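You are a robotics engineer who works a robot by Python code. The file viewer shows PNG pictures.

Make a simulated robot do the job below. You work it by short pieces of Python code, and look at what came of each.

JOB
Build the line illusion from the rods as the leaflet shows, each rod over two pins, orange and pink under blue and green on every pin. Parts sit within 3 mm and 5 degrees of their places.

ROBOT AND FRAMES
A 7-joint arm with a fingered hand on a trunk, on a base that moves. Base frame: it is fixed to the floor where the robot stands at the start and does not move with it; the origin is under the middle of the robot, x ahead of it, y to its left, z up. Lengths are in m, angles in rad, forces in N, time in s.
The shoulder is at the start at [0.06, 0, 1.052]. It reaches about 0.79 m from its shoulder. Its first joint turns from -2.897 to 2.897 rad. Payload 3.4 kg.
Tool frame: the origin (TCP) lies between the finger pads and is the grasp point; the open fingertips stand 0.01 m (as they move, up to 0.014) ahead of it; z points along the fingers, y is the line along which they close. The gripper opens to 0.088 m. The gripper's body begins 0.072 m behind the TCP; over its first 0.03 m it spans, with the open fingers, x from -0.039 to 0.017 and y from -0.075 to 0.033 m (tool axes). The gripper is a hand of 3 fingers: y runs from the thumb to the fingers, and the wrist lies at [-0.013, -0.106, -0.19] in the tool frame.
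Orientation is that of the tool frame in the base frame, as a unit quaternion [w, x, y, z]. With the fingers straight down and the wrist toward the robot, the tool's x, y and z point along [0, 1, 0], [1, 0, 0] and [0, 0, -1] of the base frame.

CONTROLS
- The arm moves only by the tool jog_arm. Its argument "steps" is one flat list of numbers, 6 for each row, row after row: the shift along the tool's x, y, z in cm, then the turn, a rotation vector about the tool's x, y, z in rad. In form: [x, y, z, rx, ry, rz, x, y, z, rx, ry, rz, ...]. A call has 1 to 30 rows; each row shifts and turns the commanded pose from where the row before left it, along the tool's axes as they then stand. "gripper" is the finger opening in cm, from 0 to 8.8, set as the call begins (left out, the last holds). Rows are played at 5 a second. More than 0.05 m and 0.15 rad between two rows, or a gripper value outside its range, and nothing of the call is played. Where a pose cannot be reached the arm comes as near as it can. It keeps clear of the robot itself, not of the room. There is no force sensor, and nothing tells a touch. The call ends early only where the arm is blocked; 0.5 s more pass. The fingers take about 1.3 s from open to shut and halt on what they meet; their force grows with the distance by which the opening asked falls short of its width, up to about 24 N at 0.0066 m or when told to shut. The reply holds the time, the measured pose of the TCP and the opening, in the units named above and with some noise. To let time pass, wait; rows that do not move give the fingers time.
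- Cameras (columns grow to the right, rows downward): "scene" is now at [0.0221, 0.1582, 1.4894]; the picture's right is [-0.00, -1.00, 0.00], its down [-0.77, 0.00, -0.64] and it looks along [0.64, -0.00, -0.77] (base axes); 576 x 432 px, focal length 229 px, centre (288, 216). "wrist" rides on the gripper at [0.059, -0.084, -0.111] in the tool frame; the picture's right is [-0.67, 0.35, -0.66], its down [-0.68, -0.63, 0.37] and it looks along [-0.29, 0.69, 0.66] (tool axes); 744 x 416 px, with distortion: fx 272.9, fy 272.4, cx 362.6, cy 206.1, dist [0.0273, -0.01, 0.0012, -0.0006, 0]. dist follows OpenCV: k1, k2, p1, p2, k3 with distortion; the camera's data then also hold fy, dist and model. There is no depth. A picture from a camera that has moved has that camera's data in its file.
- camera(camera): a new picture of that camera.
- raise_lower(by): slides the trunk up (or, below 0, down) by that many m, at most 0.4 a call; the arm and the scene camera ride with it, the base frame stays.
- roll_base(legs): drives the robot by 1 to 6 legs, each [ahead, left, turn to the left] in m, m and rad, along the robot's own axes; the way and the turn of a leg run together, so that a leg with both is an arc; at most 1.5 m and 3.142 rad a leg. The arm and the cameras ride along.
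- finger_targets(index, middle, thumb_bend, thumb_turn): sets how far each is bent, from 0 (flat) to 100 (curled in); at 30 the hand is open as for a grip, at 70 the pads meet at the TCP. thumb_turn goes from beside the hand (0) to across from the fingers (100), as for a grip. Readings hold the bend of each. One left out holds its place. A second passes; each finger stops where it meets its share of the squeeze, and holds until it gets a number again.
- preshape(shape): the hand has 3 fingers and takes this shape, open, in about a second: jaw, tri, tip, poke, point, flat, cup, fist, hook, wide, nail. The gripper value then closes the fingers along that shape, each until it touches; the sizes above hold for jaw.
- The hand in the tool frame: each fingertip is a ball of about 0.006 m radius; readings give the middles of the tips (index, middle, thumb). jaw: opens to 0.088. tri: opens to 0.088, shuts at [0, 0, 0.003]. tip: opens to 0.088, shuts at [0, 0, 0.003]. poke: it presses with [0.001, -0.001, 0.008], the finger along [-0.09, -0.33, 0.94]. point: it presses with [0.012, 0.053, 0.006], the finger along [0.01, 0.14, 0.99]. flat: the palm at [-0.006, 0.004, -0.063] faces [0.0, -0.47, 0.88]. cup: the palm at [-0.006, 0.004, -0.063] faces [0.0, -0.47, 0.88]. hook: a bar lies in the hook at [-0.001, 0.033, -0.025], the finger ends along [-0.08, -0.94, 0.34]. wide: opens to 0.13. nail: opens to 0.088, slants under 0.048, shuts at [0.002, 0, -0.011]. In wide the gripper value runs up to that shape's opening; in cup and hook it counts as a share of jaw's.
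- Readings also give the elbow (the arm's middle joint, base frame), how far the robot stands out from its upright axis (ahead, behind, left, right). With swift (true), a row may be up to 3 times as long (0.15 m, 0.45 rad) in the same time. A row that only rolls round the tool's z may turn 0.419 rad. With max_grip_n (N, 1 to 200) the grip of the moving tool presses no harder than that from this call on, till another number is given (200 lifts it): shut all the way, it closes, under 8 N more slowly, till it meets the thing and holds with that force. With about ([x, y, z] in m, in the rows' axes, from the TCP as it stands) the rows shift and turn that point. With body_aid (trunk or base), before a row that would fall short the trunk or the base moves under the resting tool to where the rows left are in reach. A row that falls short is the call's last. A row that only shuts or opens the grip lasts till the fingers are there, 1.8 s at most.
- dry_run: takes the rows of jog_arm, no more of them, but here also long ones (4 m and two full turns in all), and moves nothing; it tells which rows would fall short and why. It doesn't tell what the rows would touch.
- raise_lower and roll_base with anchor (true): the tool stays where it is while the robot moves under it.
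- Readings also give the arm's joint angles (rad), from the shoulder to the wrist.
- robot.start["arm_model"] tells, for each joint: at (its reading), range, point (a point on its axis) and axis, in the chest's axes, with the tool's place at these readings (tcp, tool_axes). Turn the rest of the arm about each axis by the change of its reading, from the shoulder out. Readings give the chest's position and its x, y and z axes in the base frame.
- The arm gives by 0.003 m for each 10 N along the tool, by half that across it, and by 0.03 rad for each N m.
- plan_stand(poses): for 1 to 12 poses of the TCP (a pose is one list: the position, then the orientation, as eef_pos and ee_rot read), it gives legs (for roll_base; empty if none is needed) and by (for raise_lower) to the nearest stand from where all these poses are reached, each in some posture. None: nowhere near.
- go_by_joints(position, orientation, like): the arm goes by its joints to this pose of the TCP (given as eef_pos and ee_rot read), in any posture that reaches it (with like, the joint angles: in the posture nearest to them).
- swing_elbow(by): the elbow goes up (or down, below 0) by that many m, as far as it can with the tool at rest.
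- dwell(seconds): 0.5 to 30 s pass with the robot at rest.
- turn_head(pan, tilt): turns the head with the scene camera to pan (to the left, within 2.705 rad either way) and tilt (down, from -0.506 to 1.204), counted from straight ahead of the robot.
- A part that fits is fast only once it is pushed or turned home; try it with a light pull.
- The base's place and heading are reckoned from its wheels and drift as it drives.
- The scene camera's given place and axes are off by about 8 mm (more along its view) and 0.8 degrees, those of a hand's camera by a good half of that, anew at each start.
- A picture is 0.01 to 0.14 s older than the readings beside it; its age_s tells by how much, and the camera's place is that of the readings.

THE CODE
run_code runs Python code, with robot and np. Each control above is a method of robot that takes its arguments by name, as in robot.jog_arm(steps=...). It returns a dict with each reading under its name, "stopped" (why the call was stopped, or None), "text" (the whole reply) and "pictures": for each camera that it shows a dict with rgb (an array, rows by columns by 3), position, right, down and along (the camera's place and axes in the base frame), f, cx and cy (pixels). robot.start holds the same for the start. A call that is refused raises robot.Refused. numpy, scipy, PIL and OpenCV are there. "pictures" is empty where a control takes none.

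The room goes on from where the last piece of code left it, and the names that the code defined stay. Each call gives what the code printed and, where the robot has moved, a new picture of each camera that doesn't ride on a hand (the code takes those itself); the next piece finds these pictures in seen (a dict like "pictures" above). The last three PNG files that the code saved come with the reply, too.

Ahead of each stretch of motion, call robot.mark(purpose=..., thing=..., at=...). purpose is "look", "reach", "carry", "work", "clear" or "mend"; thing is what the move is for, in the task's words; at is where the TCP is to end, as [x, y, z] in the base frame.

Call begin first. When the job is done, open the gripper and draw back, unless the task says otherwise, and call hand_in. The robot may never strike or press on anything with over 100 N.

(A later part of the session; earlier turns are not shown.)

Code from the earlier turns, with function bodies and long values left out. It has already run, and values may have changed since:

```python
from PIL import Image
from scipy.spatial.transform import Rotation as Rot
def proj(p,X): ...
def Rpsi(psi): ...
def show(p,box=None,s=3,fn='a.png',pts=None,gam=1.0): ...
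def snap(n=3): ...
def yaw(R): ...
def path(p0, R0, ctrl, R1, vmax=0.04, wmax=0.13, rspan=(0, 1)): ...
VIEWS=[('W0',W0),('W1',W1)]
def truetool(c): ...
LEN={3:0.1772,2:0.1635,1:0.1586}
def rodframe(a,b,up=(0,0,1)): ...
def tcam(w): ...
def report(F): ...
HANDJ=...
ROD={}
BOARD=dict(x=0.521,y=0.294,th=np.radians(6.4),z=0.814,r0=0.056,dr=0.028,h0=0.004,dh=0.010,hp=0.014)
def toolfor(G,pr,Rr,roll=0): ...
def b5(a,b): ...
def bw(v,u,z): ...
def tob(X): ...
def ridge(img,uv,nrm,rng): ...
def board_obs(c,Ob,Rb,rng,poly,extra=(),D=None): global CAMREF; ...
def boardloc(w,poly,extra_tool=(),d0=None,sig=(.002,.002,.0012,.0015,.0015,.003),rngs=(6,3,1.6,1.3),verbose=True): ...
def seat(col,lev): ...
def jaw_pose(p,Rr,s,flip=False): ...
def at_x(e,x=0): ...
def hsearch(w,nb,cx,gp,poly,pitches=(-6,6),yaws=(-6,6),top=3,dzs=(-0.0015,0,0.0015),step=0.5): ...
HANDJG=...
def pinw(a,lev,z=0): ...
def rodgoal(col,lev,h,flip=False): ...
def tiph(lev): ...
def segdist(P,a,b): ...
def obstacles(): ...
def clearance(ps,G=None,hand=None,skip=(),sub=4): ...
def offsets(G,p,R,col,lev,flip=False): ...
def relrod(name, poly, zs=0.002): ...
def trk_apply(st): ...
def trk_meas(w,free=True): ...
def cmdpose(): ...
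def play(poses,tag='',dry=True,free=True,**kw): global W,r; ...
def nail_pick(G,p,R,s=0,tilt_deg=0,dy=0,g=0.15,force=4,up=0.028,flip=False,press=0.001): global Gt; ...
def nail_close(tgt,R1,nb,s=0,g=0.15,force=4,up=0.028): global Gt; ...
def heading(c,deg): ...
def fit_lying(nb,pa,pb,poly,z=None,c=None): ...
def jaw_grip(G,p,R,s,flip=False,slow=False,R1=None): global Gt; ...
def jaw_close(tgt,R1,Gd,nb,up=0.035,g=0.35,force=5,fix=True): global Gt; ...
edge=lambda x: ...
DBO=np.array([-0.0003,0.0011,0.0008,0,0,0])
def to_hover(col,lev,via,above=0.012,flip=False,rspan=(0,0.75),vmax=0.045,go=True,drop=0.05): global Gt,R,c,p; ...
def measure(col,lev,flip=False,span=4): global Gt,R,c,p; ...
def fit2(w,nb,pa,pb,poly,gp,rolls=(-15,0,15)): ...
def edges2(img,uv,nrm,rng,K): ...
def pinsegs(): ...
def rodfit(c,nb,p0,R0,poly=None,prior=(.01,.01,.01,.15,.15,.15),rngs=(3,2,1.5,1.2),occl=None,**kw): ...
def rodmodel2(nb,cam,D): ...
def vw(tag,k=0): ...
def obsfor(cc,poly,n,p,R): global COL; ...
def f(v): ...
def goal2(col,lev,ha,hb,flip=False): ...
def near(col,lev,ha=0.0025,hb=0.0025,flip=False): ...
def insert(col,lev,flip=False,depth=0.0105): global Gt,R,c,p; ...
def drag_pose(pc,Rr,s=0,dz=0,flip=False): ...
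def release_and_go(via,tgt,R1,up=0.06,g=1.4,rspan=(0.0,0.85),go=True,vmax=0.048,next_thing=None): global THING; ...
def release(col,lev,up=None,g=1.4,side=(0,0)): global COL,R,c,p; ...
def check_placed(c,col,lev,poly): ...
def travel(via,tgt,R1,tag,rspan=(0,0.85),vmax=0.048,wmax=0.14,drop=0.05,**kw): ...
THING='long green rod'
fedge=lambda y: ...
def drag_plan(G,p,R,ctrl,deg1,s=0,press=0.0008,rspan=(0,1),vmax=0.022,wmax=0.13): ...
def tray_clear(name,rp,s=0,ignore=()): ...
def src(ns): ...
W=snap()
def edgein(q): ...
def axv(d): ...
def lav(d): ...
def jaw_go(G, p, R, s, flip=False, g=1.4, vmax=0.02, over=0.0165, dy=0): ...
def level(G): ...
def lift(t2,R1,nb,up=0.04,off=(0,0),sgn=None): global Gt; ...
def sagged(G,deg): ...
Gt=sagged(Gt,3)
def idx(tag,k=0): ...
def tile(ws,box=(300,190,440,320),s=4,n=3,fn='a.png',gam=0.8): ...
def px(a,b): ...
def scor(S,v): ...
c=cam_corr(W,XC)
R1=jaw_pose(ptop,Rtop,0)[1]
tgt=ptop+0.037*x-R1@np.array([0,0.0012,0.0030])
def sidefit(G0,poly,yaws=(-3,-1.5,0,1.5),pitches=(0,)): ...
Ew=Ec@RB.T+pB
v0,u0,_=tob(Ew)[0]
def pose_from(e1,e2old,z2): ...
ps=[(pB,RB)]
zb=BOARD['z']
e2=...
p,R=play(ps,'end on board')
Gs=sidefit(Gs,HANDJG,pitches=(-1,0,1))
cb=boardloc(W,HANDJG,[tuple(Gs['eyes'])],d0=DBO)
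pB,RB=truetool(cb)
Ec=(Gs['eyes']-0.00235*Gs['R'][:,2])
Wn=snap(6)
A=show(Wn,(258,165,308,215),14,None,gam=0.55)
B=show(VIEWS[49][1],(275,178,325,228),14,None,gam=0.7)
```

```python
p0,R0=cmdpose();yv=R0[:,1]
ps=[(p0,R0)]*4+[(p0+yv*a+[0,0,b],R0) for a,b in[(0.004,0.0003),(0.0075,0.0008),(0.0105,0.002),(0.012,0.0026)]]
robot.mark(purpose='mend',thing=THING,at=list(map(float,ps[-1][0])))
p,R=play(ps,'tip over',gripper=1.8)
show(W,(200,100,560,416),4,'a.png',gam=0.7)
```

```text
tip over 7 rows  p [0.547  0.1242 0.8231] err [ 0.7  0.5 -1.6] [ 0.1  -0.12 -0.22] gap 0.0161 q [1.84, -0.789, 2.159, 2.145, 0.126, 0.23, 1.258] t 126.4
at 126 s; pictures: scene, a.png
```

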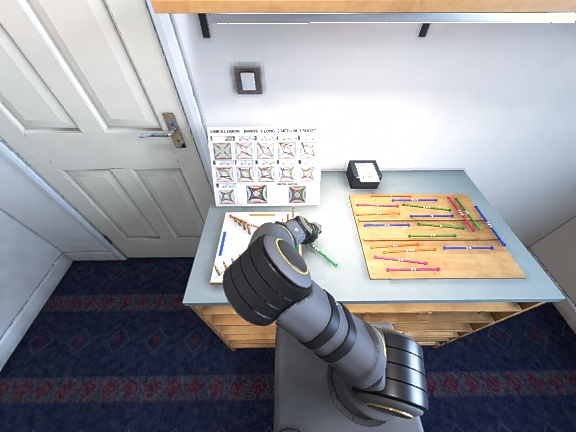

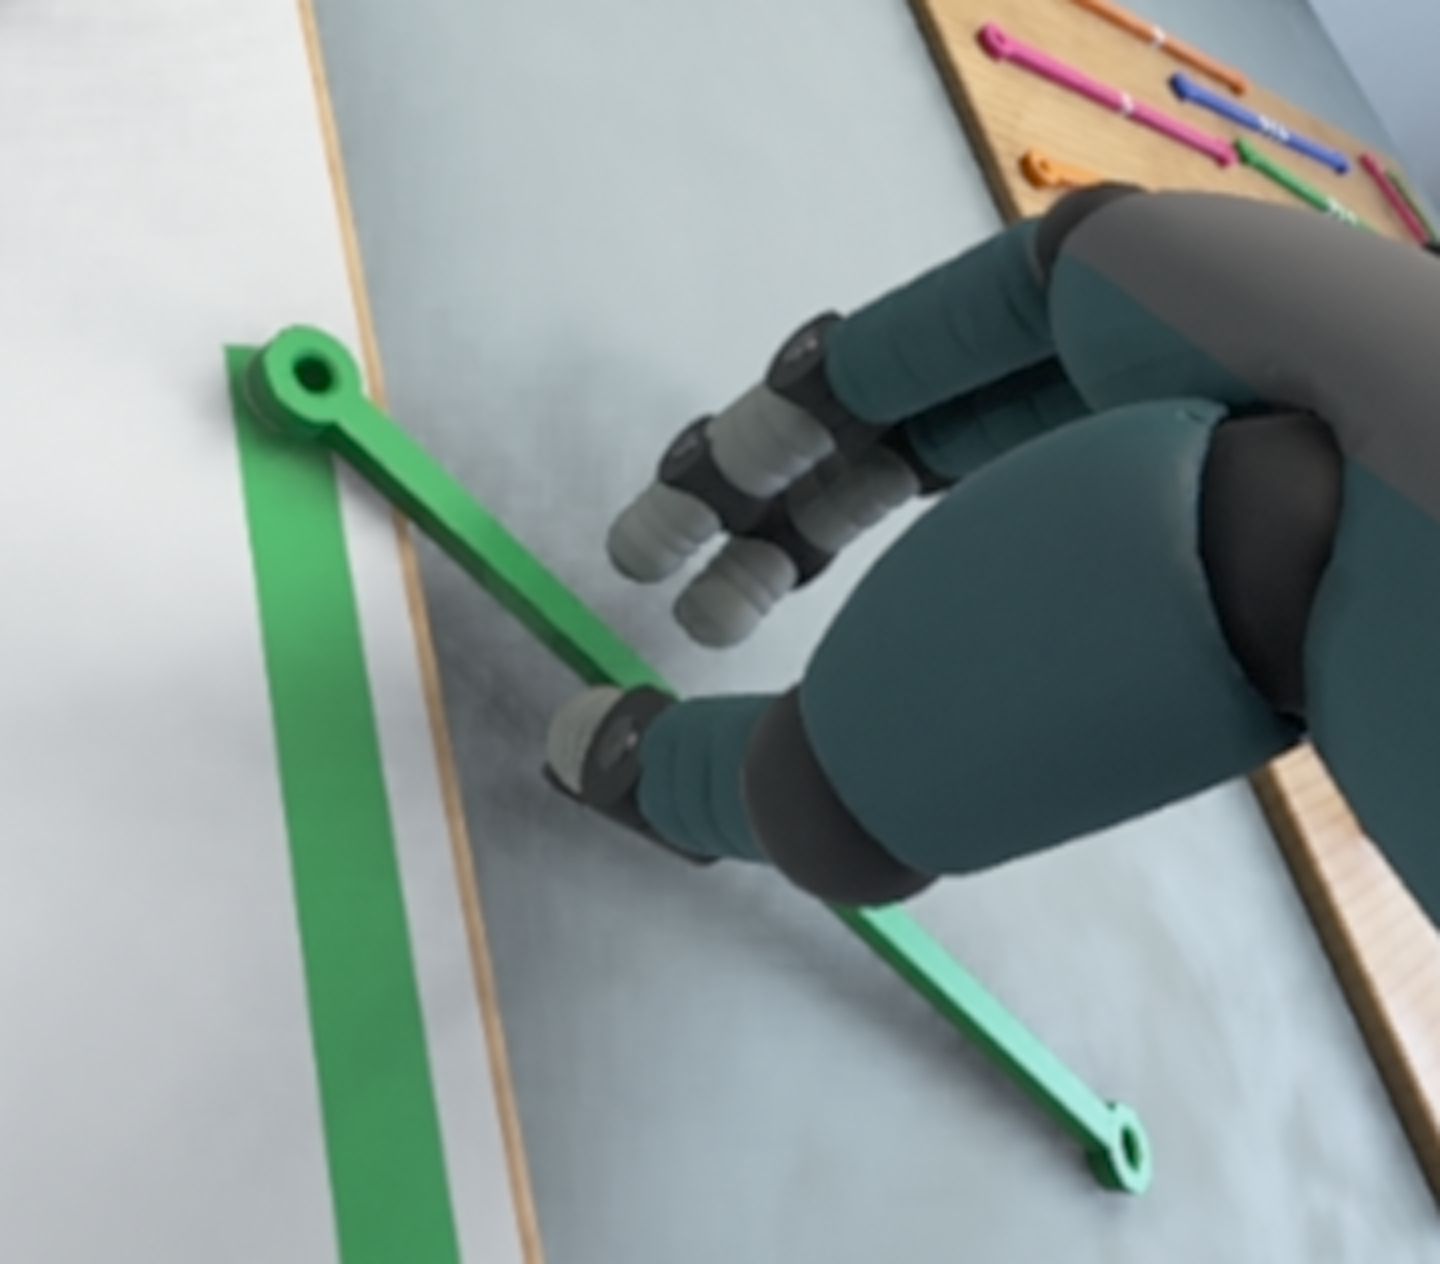

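```python
Gd=hsearch(W,3,-0.0355,np.array([0,-0.002,0.0075]),HANDJ,pitches=(-3,2),yaws=(-4,4),dzs=(-0.002,-0.001,0,0.001,0.002))
show(W,(200,100,560,416),4,'a.png',pts=Gd['uv'],gam=0.7)
def toworld(G,p,R):
    H=dict(G);H['p']=R@G['p']+p;H['R']=R@G['R'];H['eyes']=G['eyes']@R.T+p;return H
Gw=toworld(Gd,p,R);report(Gw)
for s_ in(0.033,0.035,0.037):
    H=dict(Gd,p=np.array([-s_,0.0016,0.0015]),R=np.diag([1.,-1,-1]));H['eyes']=np.array([H['p']+[LEN[3]/2,0,0],H['p']-[LEN[3]/2,0,0]]);H['at_pinch']=at_x(H['eyes'])
    for sg in(0,8):
        t,Rq=toolfor(sagged(H,sg),*goal2('G',0,-0.0105,-0.0105,True));clearance([(t+[0,0,0.03],Rq),(t,Rq)],None)
```

```text
mid [-35.53  -0.77   7.75] eyes [[53.0, 0.6, 6.8], [-124.1, -2.1, 8.7]] yaw 0.87 pitch(+end down) -0.62 roll -2.0 med 0.19 n 152 inl 0.89
    at pinch [ 0.  -0.2  7.4]
mid [525.23  97.23 812.07] eyes [[579.9, 166.3, 821.3], [470.5, 28.1, 802.9]] yaw 51.63 pitch(+end down) 5.95 roll 2.2 med 0.19 n 152 inl 0.89
  clearance hand 2.5 mm SE4 8 0 
  clearance hand 8.0 mm SE4 8 0 
  clearance hand 4.0 mm SE4 8 0 
  clearance hand 9.7 mm SE4 8 0 
  clearance hand 5.5 mm SE4 8 0 
  clearance hand 11.4 mm SE4 8 0
at 126 s; pictures: a.png
```

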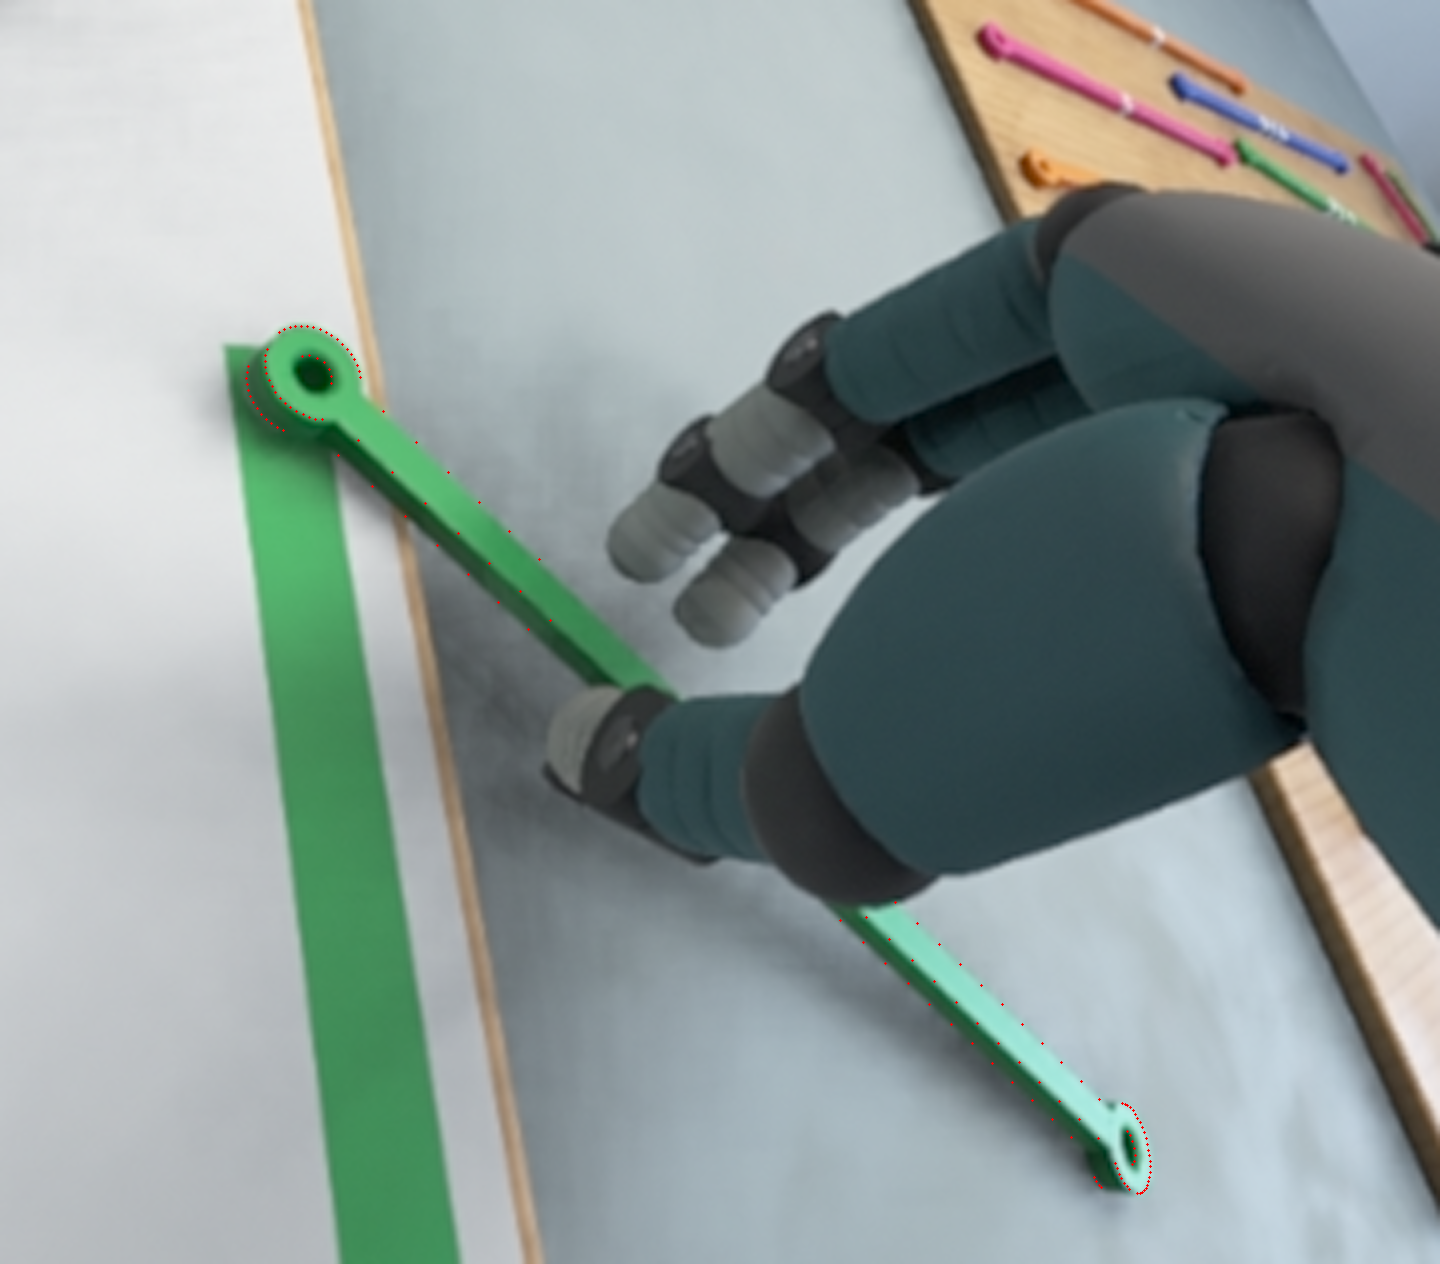

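```python
JAWPT=np.array([0,0.0014,0.0017])
tgt,R1=jaw_pose(Gw['p'],Gw['R'],0.038)
robot.mark(purpose='mend',thing=THING,at=list(map(float,tgt)))
ps=[(p,R),(np.r_[tgt[:2],p[2]*0.55+tgt[2]*0.45],R1),(tgt,R1)]
p,R=play(ps,'jaw down')
Gd=rodfit(tcam(W),3,R1.T@(Gw['p']-tgt),R1.T@Gw['R'],HANDJ,rngs=(5,3,2,1.3),prior=(.003,.003,.003,.01,.002,.01));report(Gd);print(at_x(Gd['eyes'])*1000)
t2=jaw_close(tgt,R1,Gd,3,g=0.25,force=9)
show(W,(200,100,560,416),4,'a.png',pts=Gt['uv'],gam=0.7)
```

```text
jaw down 2 rows  p [0.5463 0.1275 0.8193] err [-1.2 -0.1  1.6] [0.1  0.06 0.08] gap 0.0161 q [1.836, -0.812, 2.166, 2.138, 0.145, 0.229, 1.281] t 127.2
mid [-37.79   1.41   2.53] eyes [[50.8, 1.1, 2.6], [-126.4, 1.7, 2.5]] yaw -0.22 pitch(+end down) 0.02 roll -5.2 med 0.18 n 150 inl 0.87
[0.     1.2668 2.5398]
close 4 rows  p [0.546  0.1288 0.8184] err [-1.5  1.1  1.6] [ 0.03 -0.02  0.15] gap 0.0019 q [1.838, -0.815, 2.169, 2.135, 0.147, 0.227, 1.283] t 129.0
mid [-38.13   1.89   0.92] eyes [[50.4, -0.2, 0.8], [-126.7, 4.0, 1.1]] yaw -1.36 pitch(+end down) -0.10 roll -4.5 med 0.19 n 156 inl 0.81
    at pinch [0.  1.  0.8]
at 129 s; pictures: scene, a.png
```

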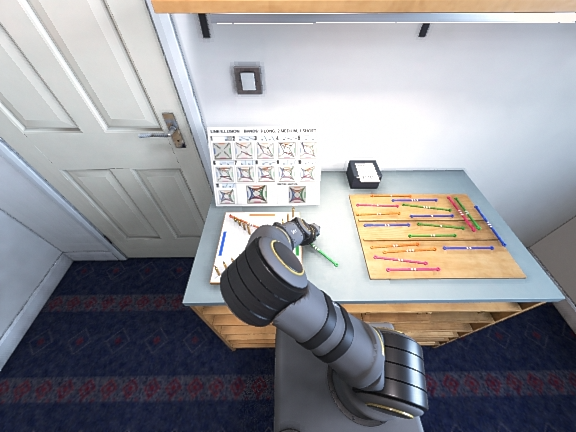

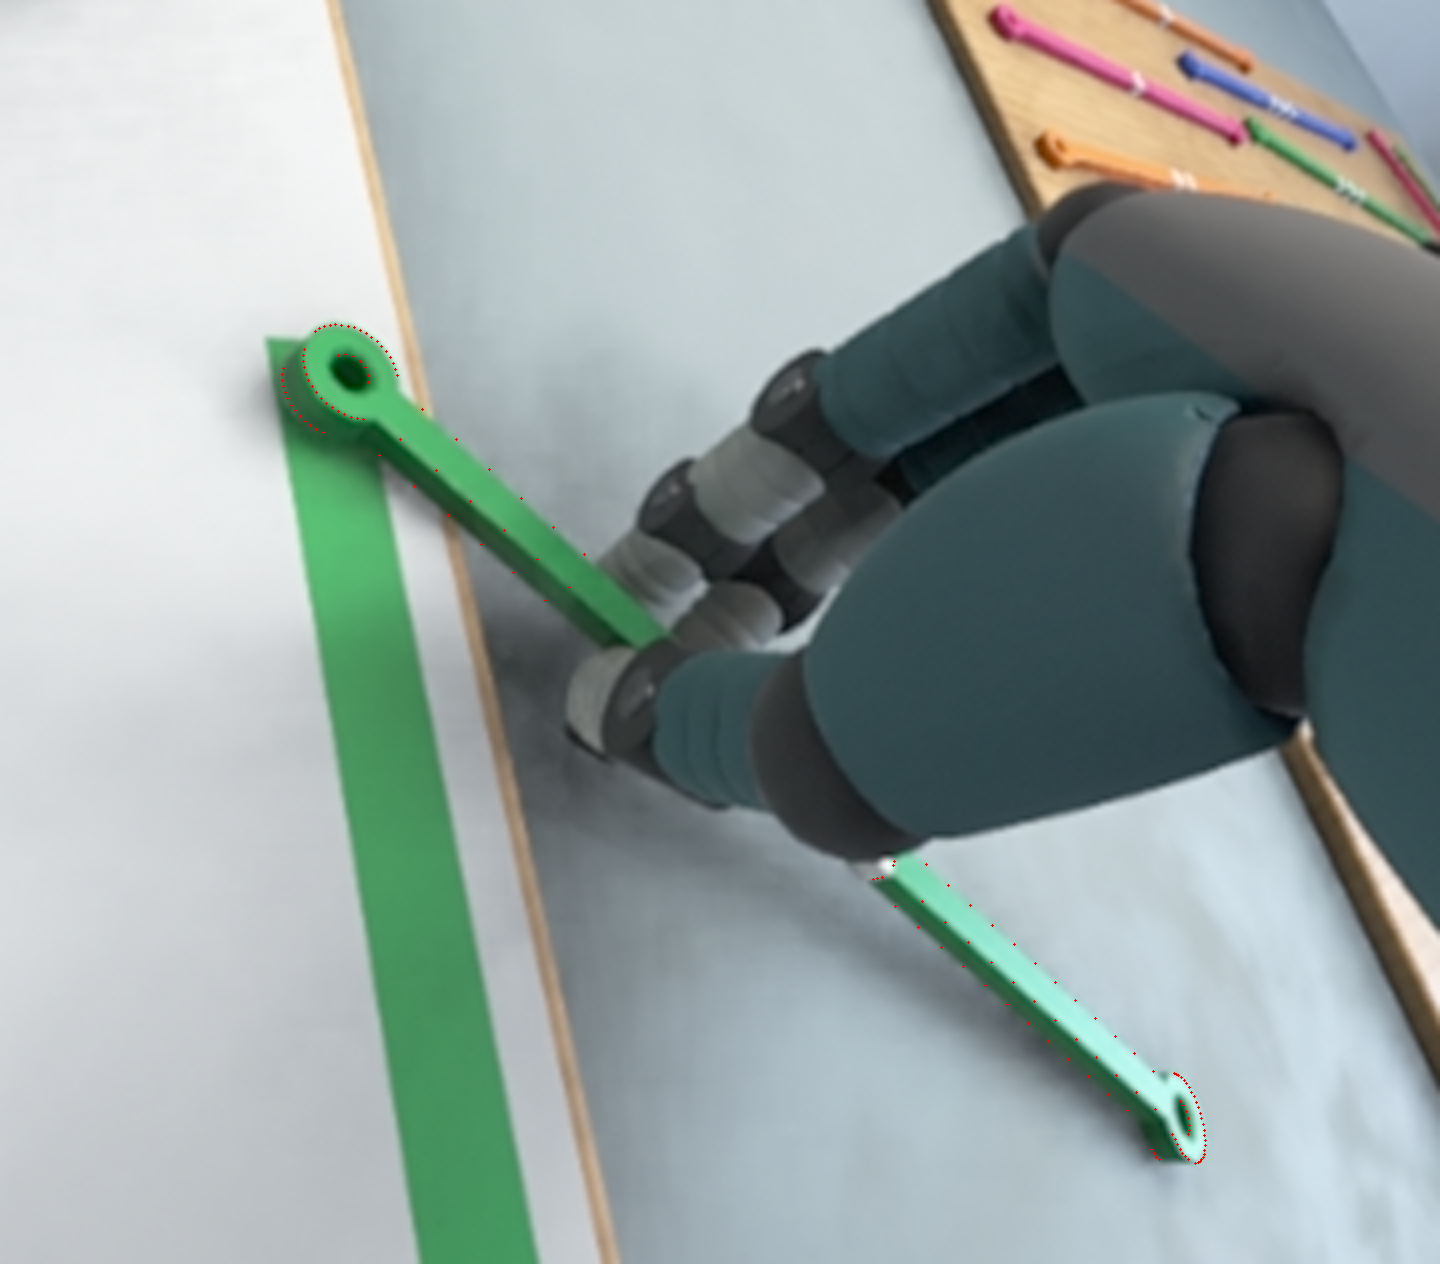

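```python
robot.mark(purpose='carry',thing=THING,at=[0.524,0.233,0.832])
R2=Rpsi(np.radians(-44))
ps=path(t2,R1,[t2+[0,0,0.02],t2+[-0.002,0.008,0.045]],R2,vmax=0.016,rspan=(0.1,1))
p,R=play(ps,'lift')
Gt=hsearch(W,3,-0.038,JAWPT,HANDJG,pitches=(-12,2),yaws=(-4,4),dzs=(-0.001,0,0.001))
show(W,(200,100,560,416),4,'a.png',pts=Gt['uv'],gam=0.7)
```

```text
lift 4 rows  p [0.5449 0.1358 0.8618] err [-0.6  0.1 -0. ] [-0.07  0.27 -0.05] gap 0.0034 q [1.758, -0.78, 2.068, 2.018, 0.061, 0.546, 1.347] t 130.5
mid [-38.02   0.78   2.54] eyes [[50.4, 0.1, -2.9], [-126.5, 1.5, 7.9]] yaw -0.45 pitch(+end down) -3.50 roll -1.6 med 0.16 n 160 inl 0.89
    at pinch [0.  0.5 0.2]
at 130 s; pictures: scene, a.png
```

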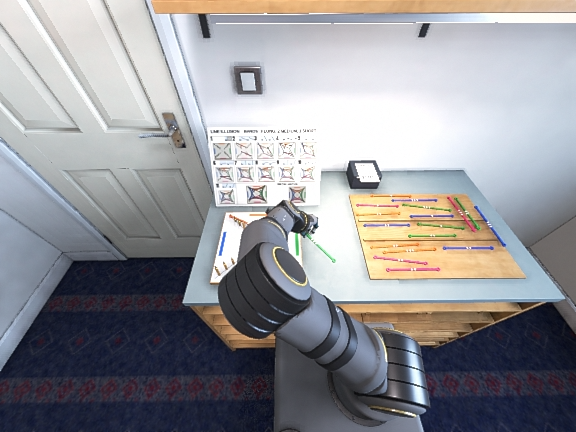

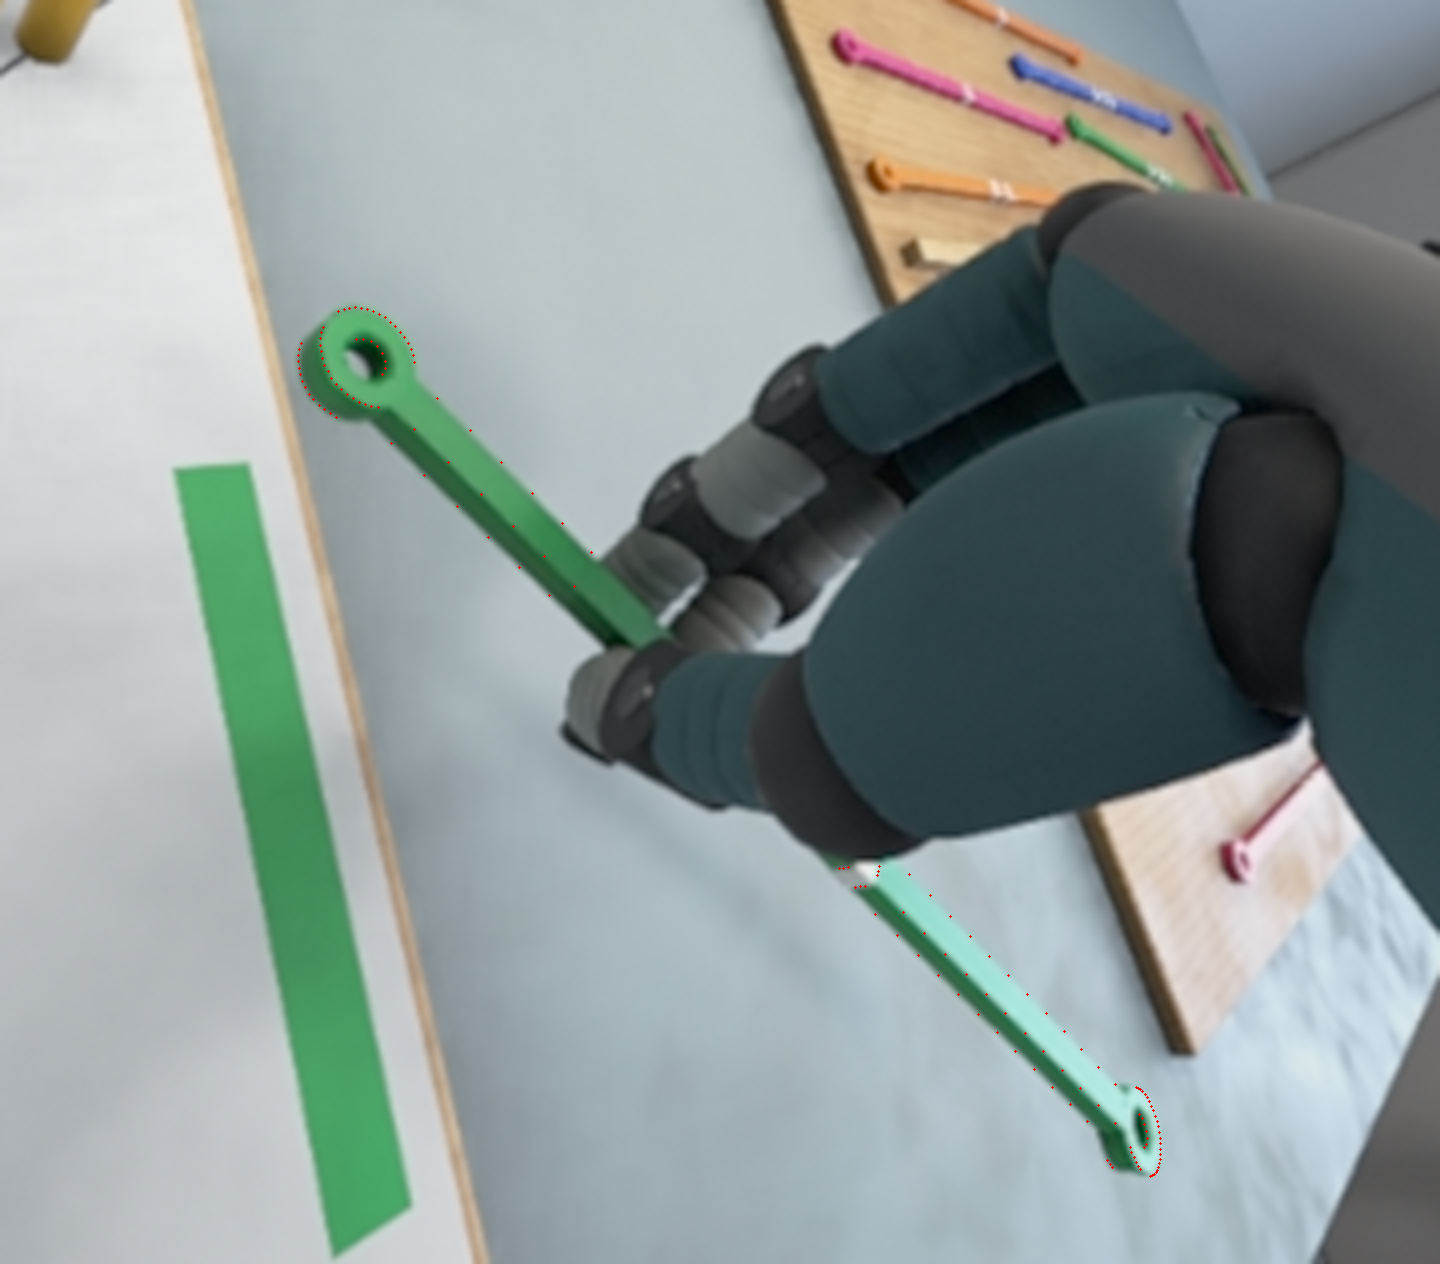

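```python
Gt=sagged(Gt,1.5);ROD.pop('G3b')
ps=to_hover('G',0,[(0.545,0.15,0.89)],above=0.012,flip=True,go=False,vmax=0.035,drop=0.02)
d=to_hover('G',0,[(0.545,0.15,0.89)],above=0.012,flip=True,vmax=0.035,drop=0.02)
show(W,None,2,'a.png',pts=np.r_[Gt['uv'],c['uvb']])
```

```text
clearance hand 13.6 mm SE4 7 5 | rod 5.6 mm (np.str_('SE1'), 5)
  rows 6 yaw -58.0
every row is in reach
fingertips at the last pose, as now bent (base frame): [[0.532, 0.229, 0.849], [0.521, 0.221, 0.85], [0.52, 0.239, 0.85]]
  clearance hand 13.6 mm SE4 7 5 | rod 5.6 mm (np.str_('SE1'), 5)
  rows 6 yaw -58.0
G0 hover 6 rows  p [0.5239 0.2302 0.8502] err [ 0.2 -1.5 -2.3] [-0.18  0.02 -0.05] gap 0.0019 q [1.772, -1.012, 2.166, 1.58, 0.18, 1.065, 1.609] t 132.3
mid [-37.62   1.57   1.24] eyes [[51.0, 0.7, 0.1], [-126.2, 2.4, 2.3]] yaw -0.55 pitch(+end down) -0.71 roll -4.0 med 0.15 n 156 inl 0.80
    at pinch [0.  1.2 0.8]
  board d [ 0.1  1.5  2.7  3.5  0.3 -0.3] n 189 med 0.15 inl 0.92
  eye-pin (along, across, underside over tip) +end [ 0.1 -1.2  7. ]  -end [ 0.4 -1.6 19.9]
at 132 s; pictures: scene, a.png
```

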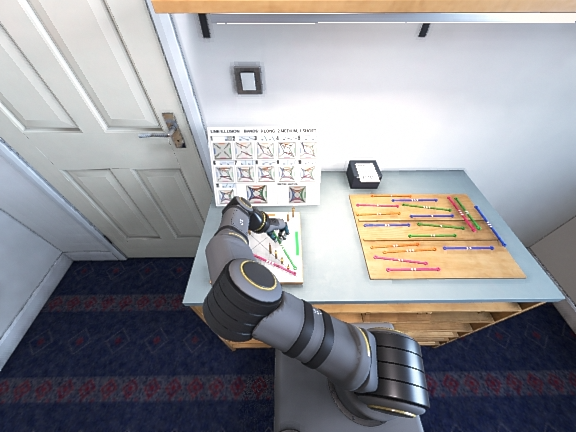

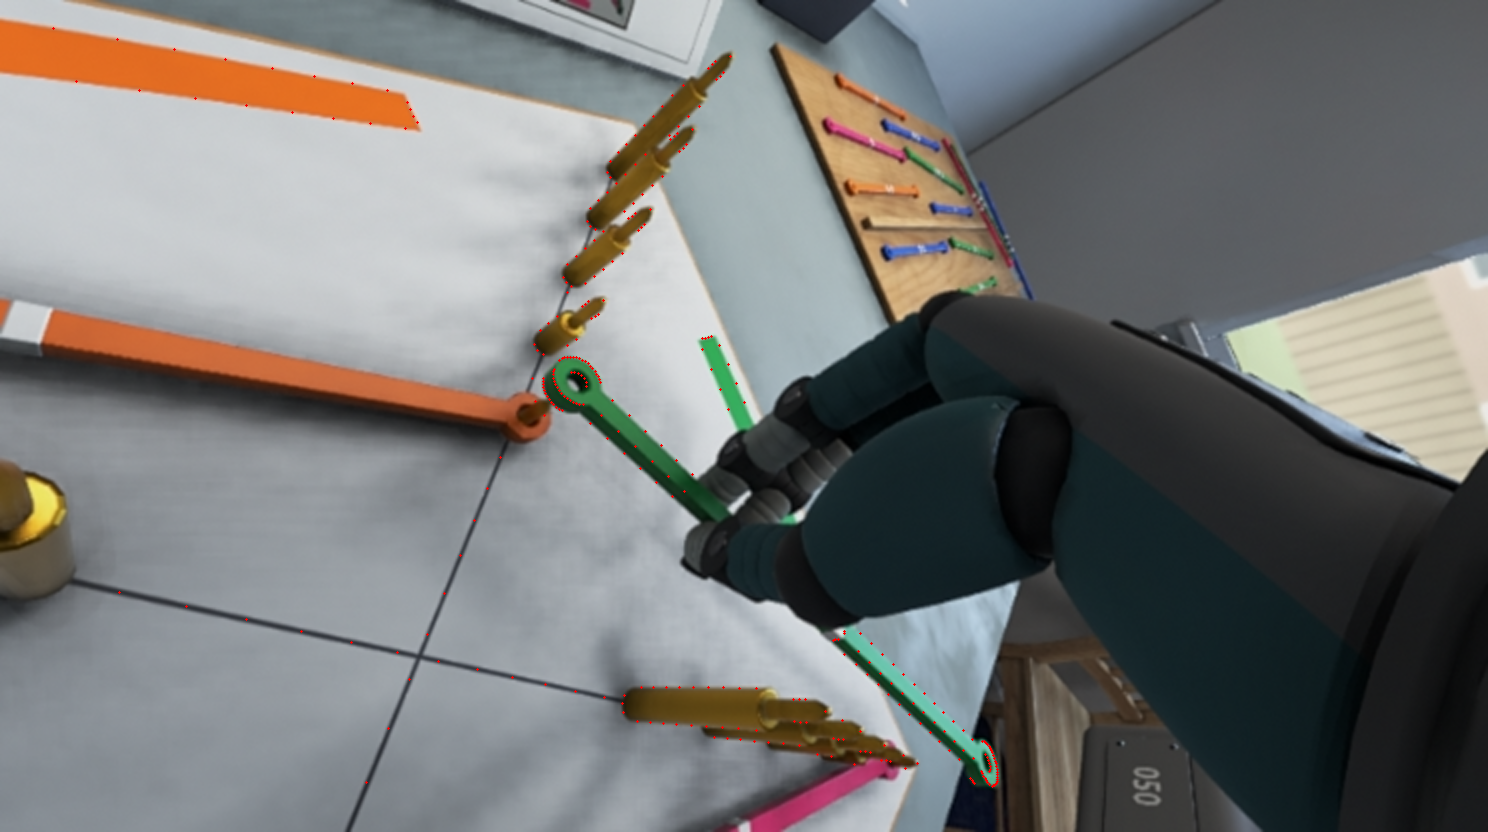

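```python
d=near('G',0,flip=True)
show(W,(200,100,560,416),4,'a.png',pts=np.r_[Gt['uv'],c['uvb']],gam=0.7)
```

```text
G0 near 3 rows  p [0.5227 0.2317 0.8446] err [ 0.  -1.4  0.2] [ 0.18 -0.38 -0.22] gap 0.0012 q [1.728, -1.009, 2.15, 1.648, 0.197, 0.974, 1.649] t 133.6
mid [-37.98  -0.27   2.71] eyes [[50.5, 1.3, -0.5], [-126.5, -1.9, 6.0]] yaw 1.03 pitch(+end down) -2.11 roll -3.1 med 0.21 n 162 inl 0.86
    at pinch [0.  0.4 1.3]
  board d [ 0.8  1.2  1.3  3.1 -1.2 -1.3] n 185 med 0.16 inl 0.92
  eye-pin (along, across, underside over tip) +end [ 0.6 -0.5  4.3]  -end [0.5 3.9 0.7]
at 134 s; pictures: scene, a.png
```

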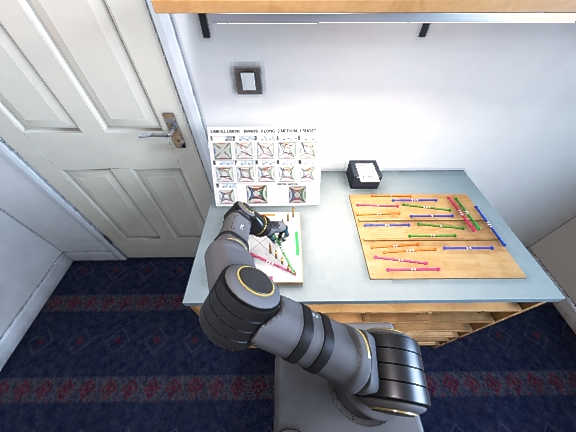

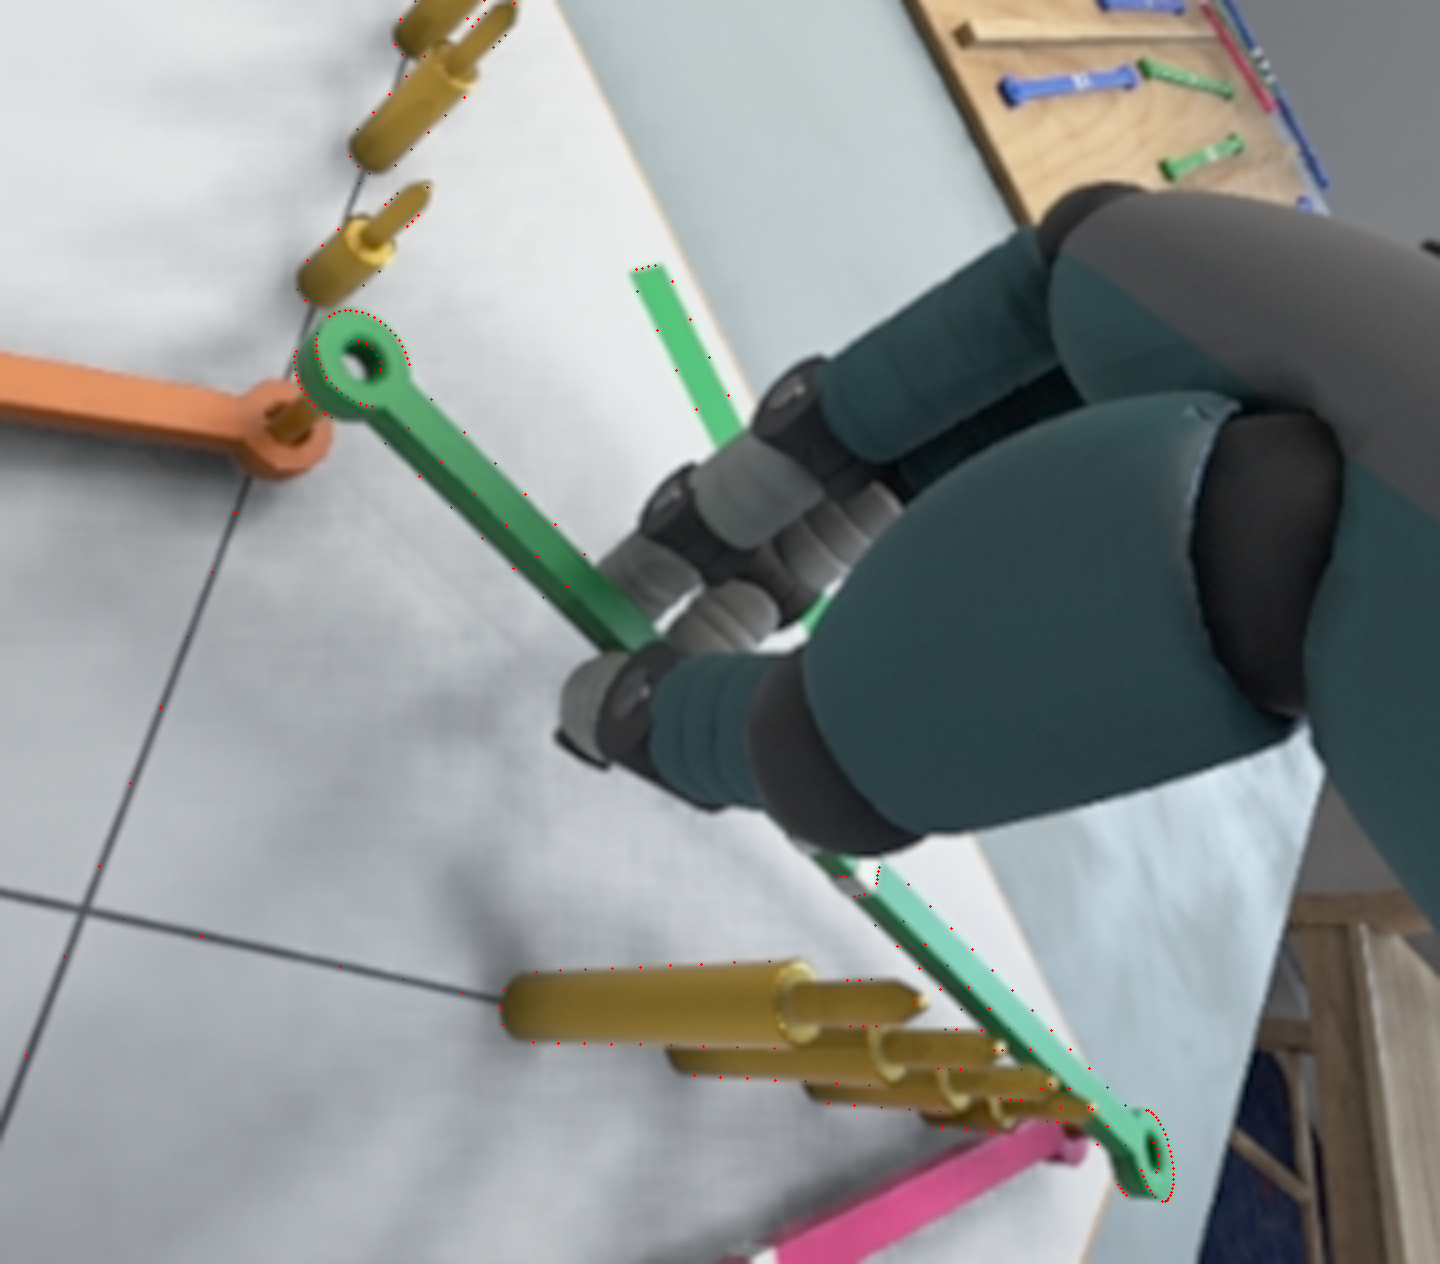

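```python
for k in range(2):
    W=snap();d=measure('G',0,True,span=2)
print(W.keys());print(robot.camera(camera='wrist').get('clock'))
pts=proj(c,[pinw('SE',0,tiph(0)),pinw('SE',0,tiph(0)-0.004),pinw('SE',0,tiph(0)-0.008)])
show(W,(440,350,520,410),14,'a.png',pts=np.r_[Gt['uv'],c['uvb'],pts],gam=0.8)
```

```text
mid [-37.98  -0.25   2.73] eyes [[50.5, 1.4, -0.5], [-126.5, -1.9, 6.0]] yaw 1.04 pitch(+end down) -2.09 roll -3.1 med 0.19 n 162 inl 0.85
    at pinch [0.  0.4 1.3]
  board d [ 0.9  1.3  1.3  2.9 -1.1 -1.5] n 184 med 0.16 inl 0.95
  eye-pin (along, across, underside over tip) +end [ 0.6 -0.5  4.2]  -end [0.6 4.  0.7]
mid [-37.97  -0.25   2.73] eyes [[50.6, 1.4, -0.5], [-126.5, -1.9, 5.9]] yaw 1.05 pitch(+end down) -2.08 roll -3.0 med 0.19 n 162 inl 0.86
    at pinch [0.  0.4 1.4]
  board d [ 0.8  1.3  1.3  3.  -1.2 -1.4] n 184 med 0.17 inl 0.93
  eye-pin (along, across, underside over tip) +end [ 0.6 -0.6  4.2]  -end [0.6 4.  0.7]
dict_keys(['position', 'right', 'down', 'along', 'f', 'cx', 'cy', 'fy', 'dist', 'model', 'age_s', 'rgb', 'std', 'pstd'])
None
at 134 s; pictures: a.png
```

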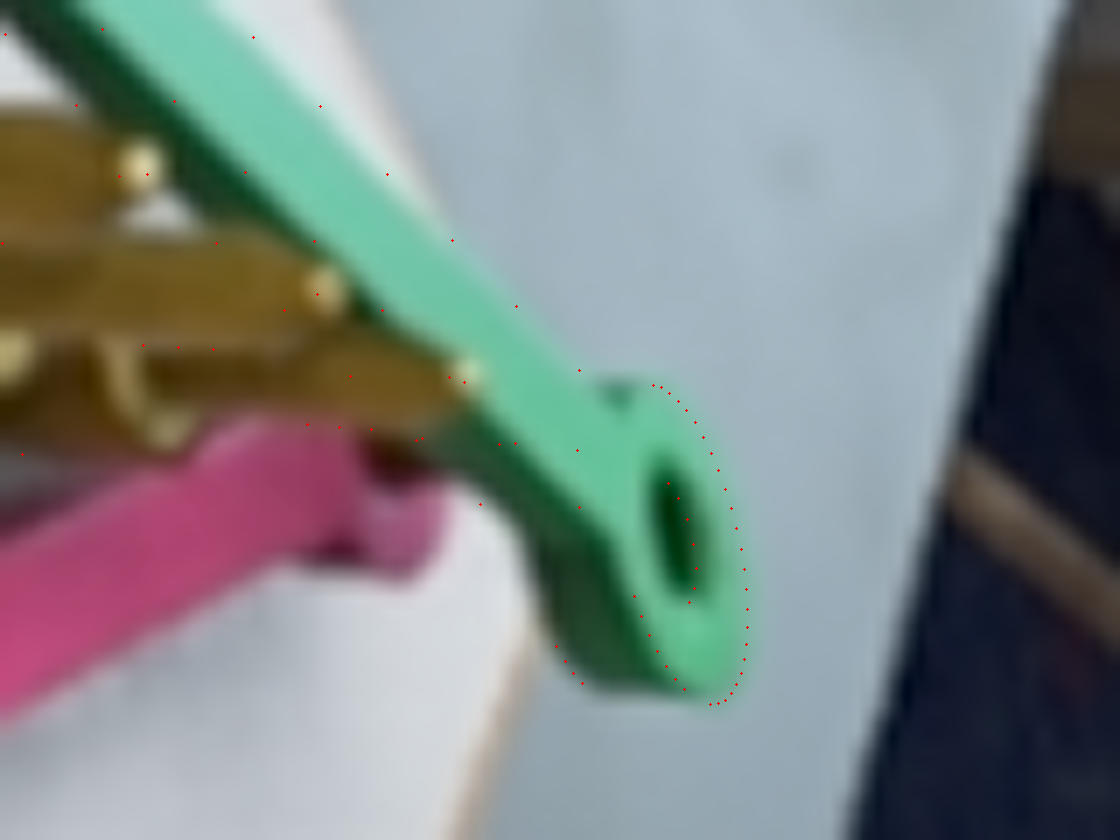

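```python
def seatcheck(col,lev,flip,hs=(-0.0155,-0.0105,-0.006,0.0)):
    global c,p,R
    c=boardloc(W,HANDJG,[tuple(Gt['eyes'])],d0=c['d']);p,R=truetool(c);best=None;occ=pinsegs();nb=Gt['nb']
    for ha in hs:
        for hb in hs:
            F=rodfit(c,nb,*goal2(col,lev,ha,hb,flip),HANDJG,rngs=(3,2,1.3),occl=occ,prior=(.002,.002,.003,.05,.02,.01))
            if best is None or F['inl']>best['inl']: best=F
    G=dict(best);G['eyes']=(best['eyes']-p)@R;G['R']=R.T@best['R'];G['p']=R.T@(best['p']-p);G['at_pinch']=at_x(G['eyes']);print('   inl %.2f n %d'%(best['inl'],best['n']))
    return offsets(G,p,R,col,lev,flip),G
def insert2(col,lev,flip=False,depth=None):
    global Gt,c,p,R
    depth=depth or(0.0115 if col in'OP' else 0.0088)
    far_minus=Gt['p'][0]<0;k=min(1,abs(Gt['p'][0])/0.03)
    hs=[(0.002,0.002-0.0008*k),(0.0015,0.0015-0.001*k),(0.0,-0.002*k),(-0.003,-0.003-0.002*k),(-0.0065,-0.0065-0.001*k),(-depth,-depth)]
    ps=[(p,R)]+[toolfor(Gt,*goal2(col,lev,*(h if far_minus else h[::-1]),flip)) for h in hs]
    robot.mark(purpose='carry',thing=THING,at=list(map(float,ps[-1][0])))
    play(ps,col+str(lev)+' insert')
    return seatcheck(col,lev,flip,hs=(-depth-0.002,-depth+0.002,0.0))
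d,G=insert2('G',0,True)
show(W,(200,100,560,416),4,'a.png',pts=np.r_[G['uv'],c['uvb']],gam=0.7)
```

```text
G0 insert 6 rows  p [0.5239 0.2321 0.8328] err [ 0.5 -0.6 -0.8] [-0.31 -0.01  0.09] gap 0.0014 q [1.744, -1.038, 2.171, 1.632, 0.204, 0.962, 1.635] t 135.4
  board d [ 0.2  1.3  1.3  5.9  0.  -1.5] n 180 med 0.19 inl 0.90
   inl 0.89 n 105
  eye-pin (along, across, underside over tip) +end [ 0.5  0.4 -8.1]  -end [ 0.4  0.6 -9.6]
at 135 s; pictures: scene, a.png
```

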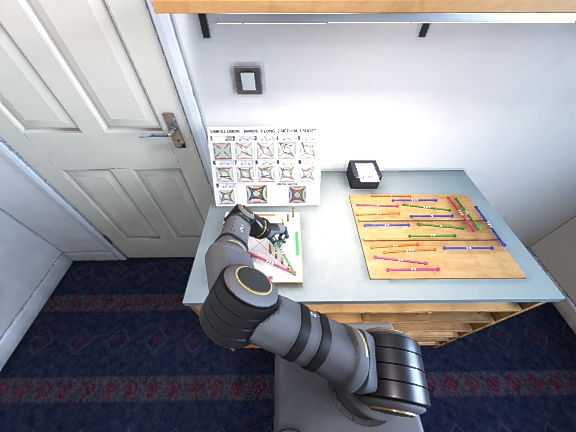

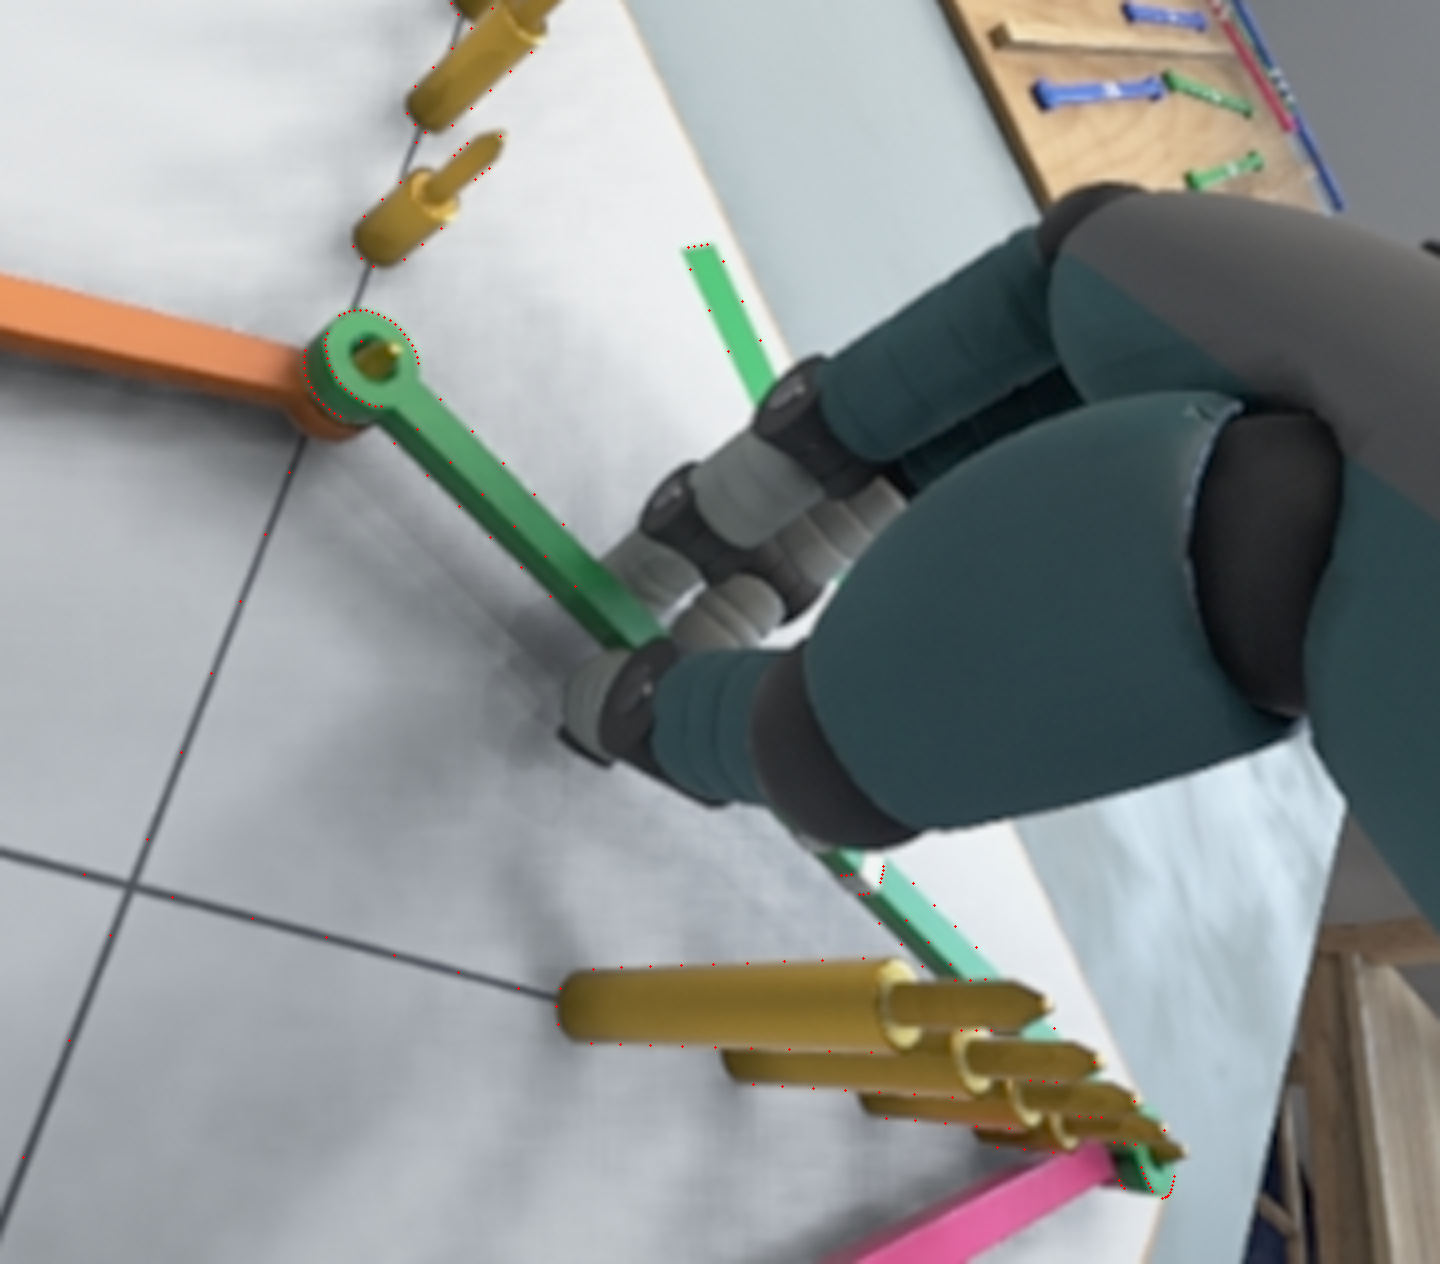

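```python
F=release('G',0,g=1.3,side=(0.008,-0.008))
show(W,None,2,'a.png',pts=F['uv'])
```

```text
clearance hand 4.1 mm G0 6 0 
release 6 rows  p [0.5314 0.2248 0.893 ] err [ 0.9  0.9 -0.9] [ 0.13 -0.01 -0.08] gap 0.0117 q [1.717, -0.918, 2.084, 1.637, 0.143, 1.049, 1.574] t 138.0
  board d [ 0.3  0.9  2.1  3.5  3.1 -3. ] n 198 med 0.17 inl 0.96
  placed G 0 eye errors mm [[-0.5, -0.7, 0.9], [-0.6, -0.5, 1.1]] n 195 inl 0.87
at 138 s; pictures: scene, a.png
```

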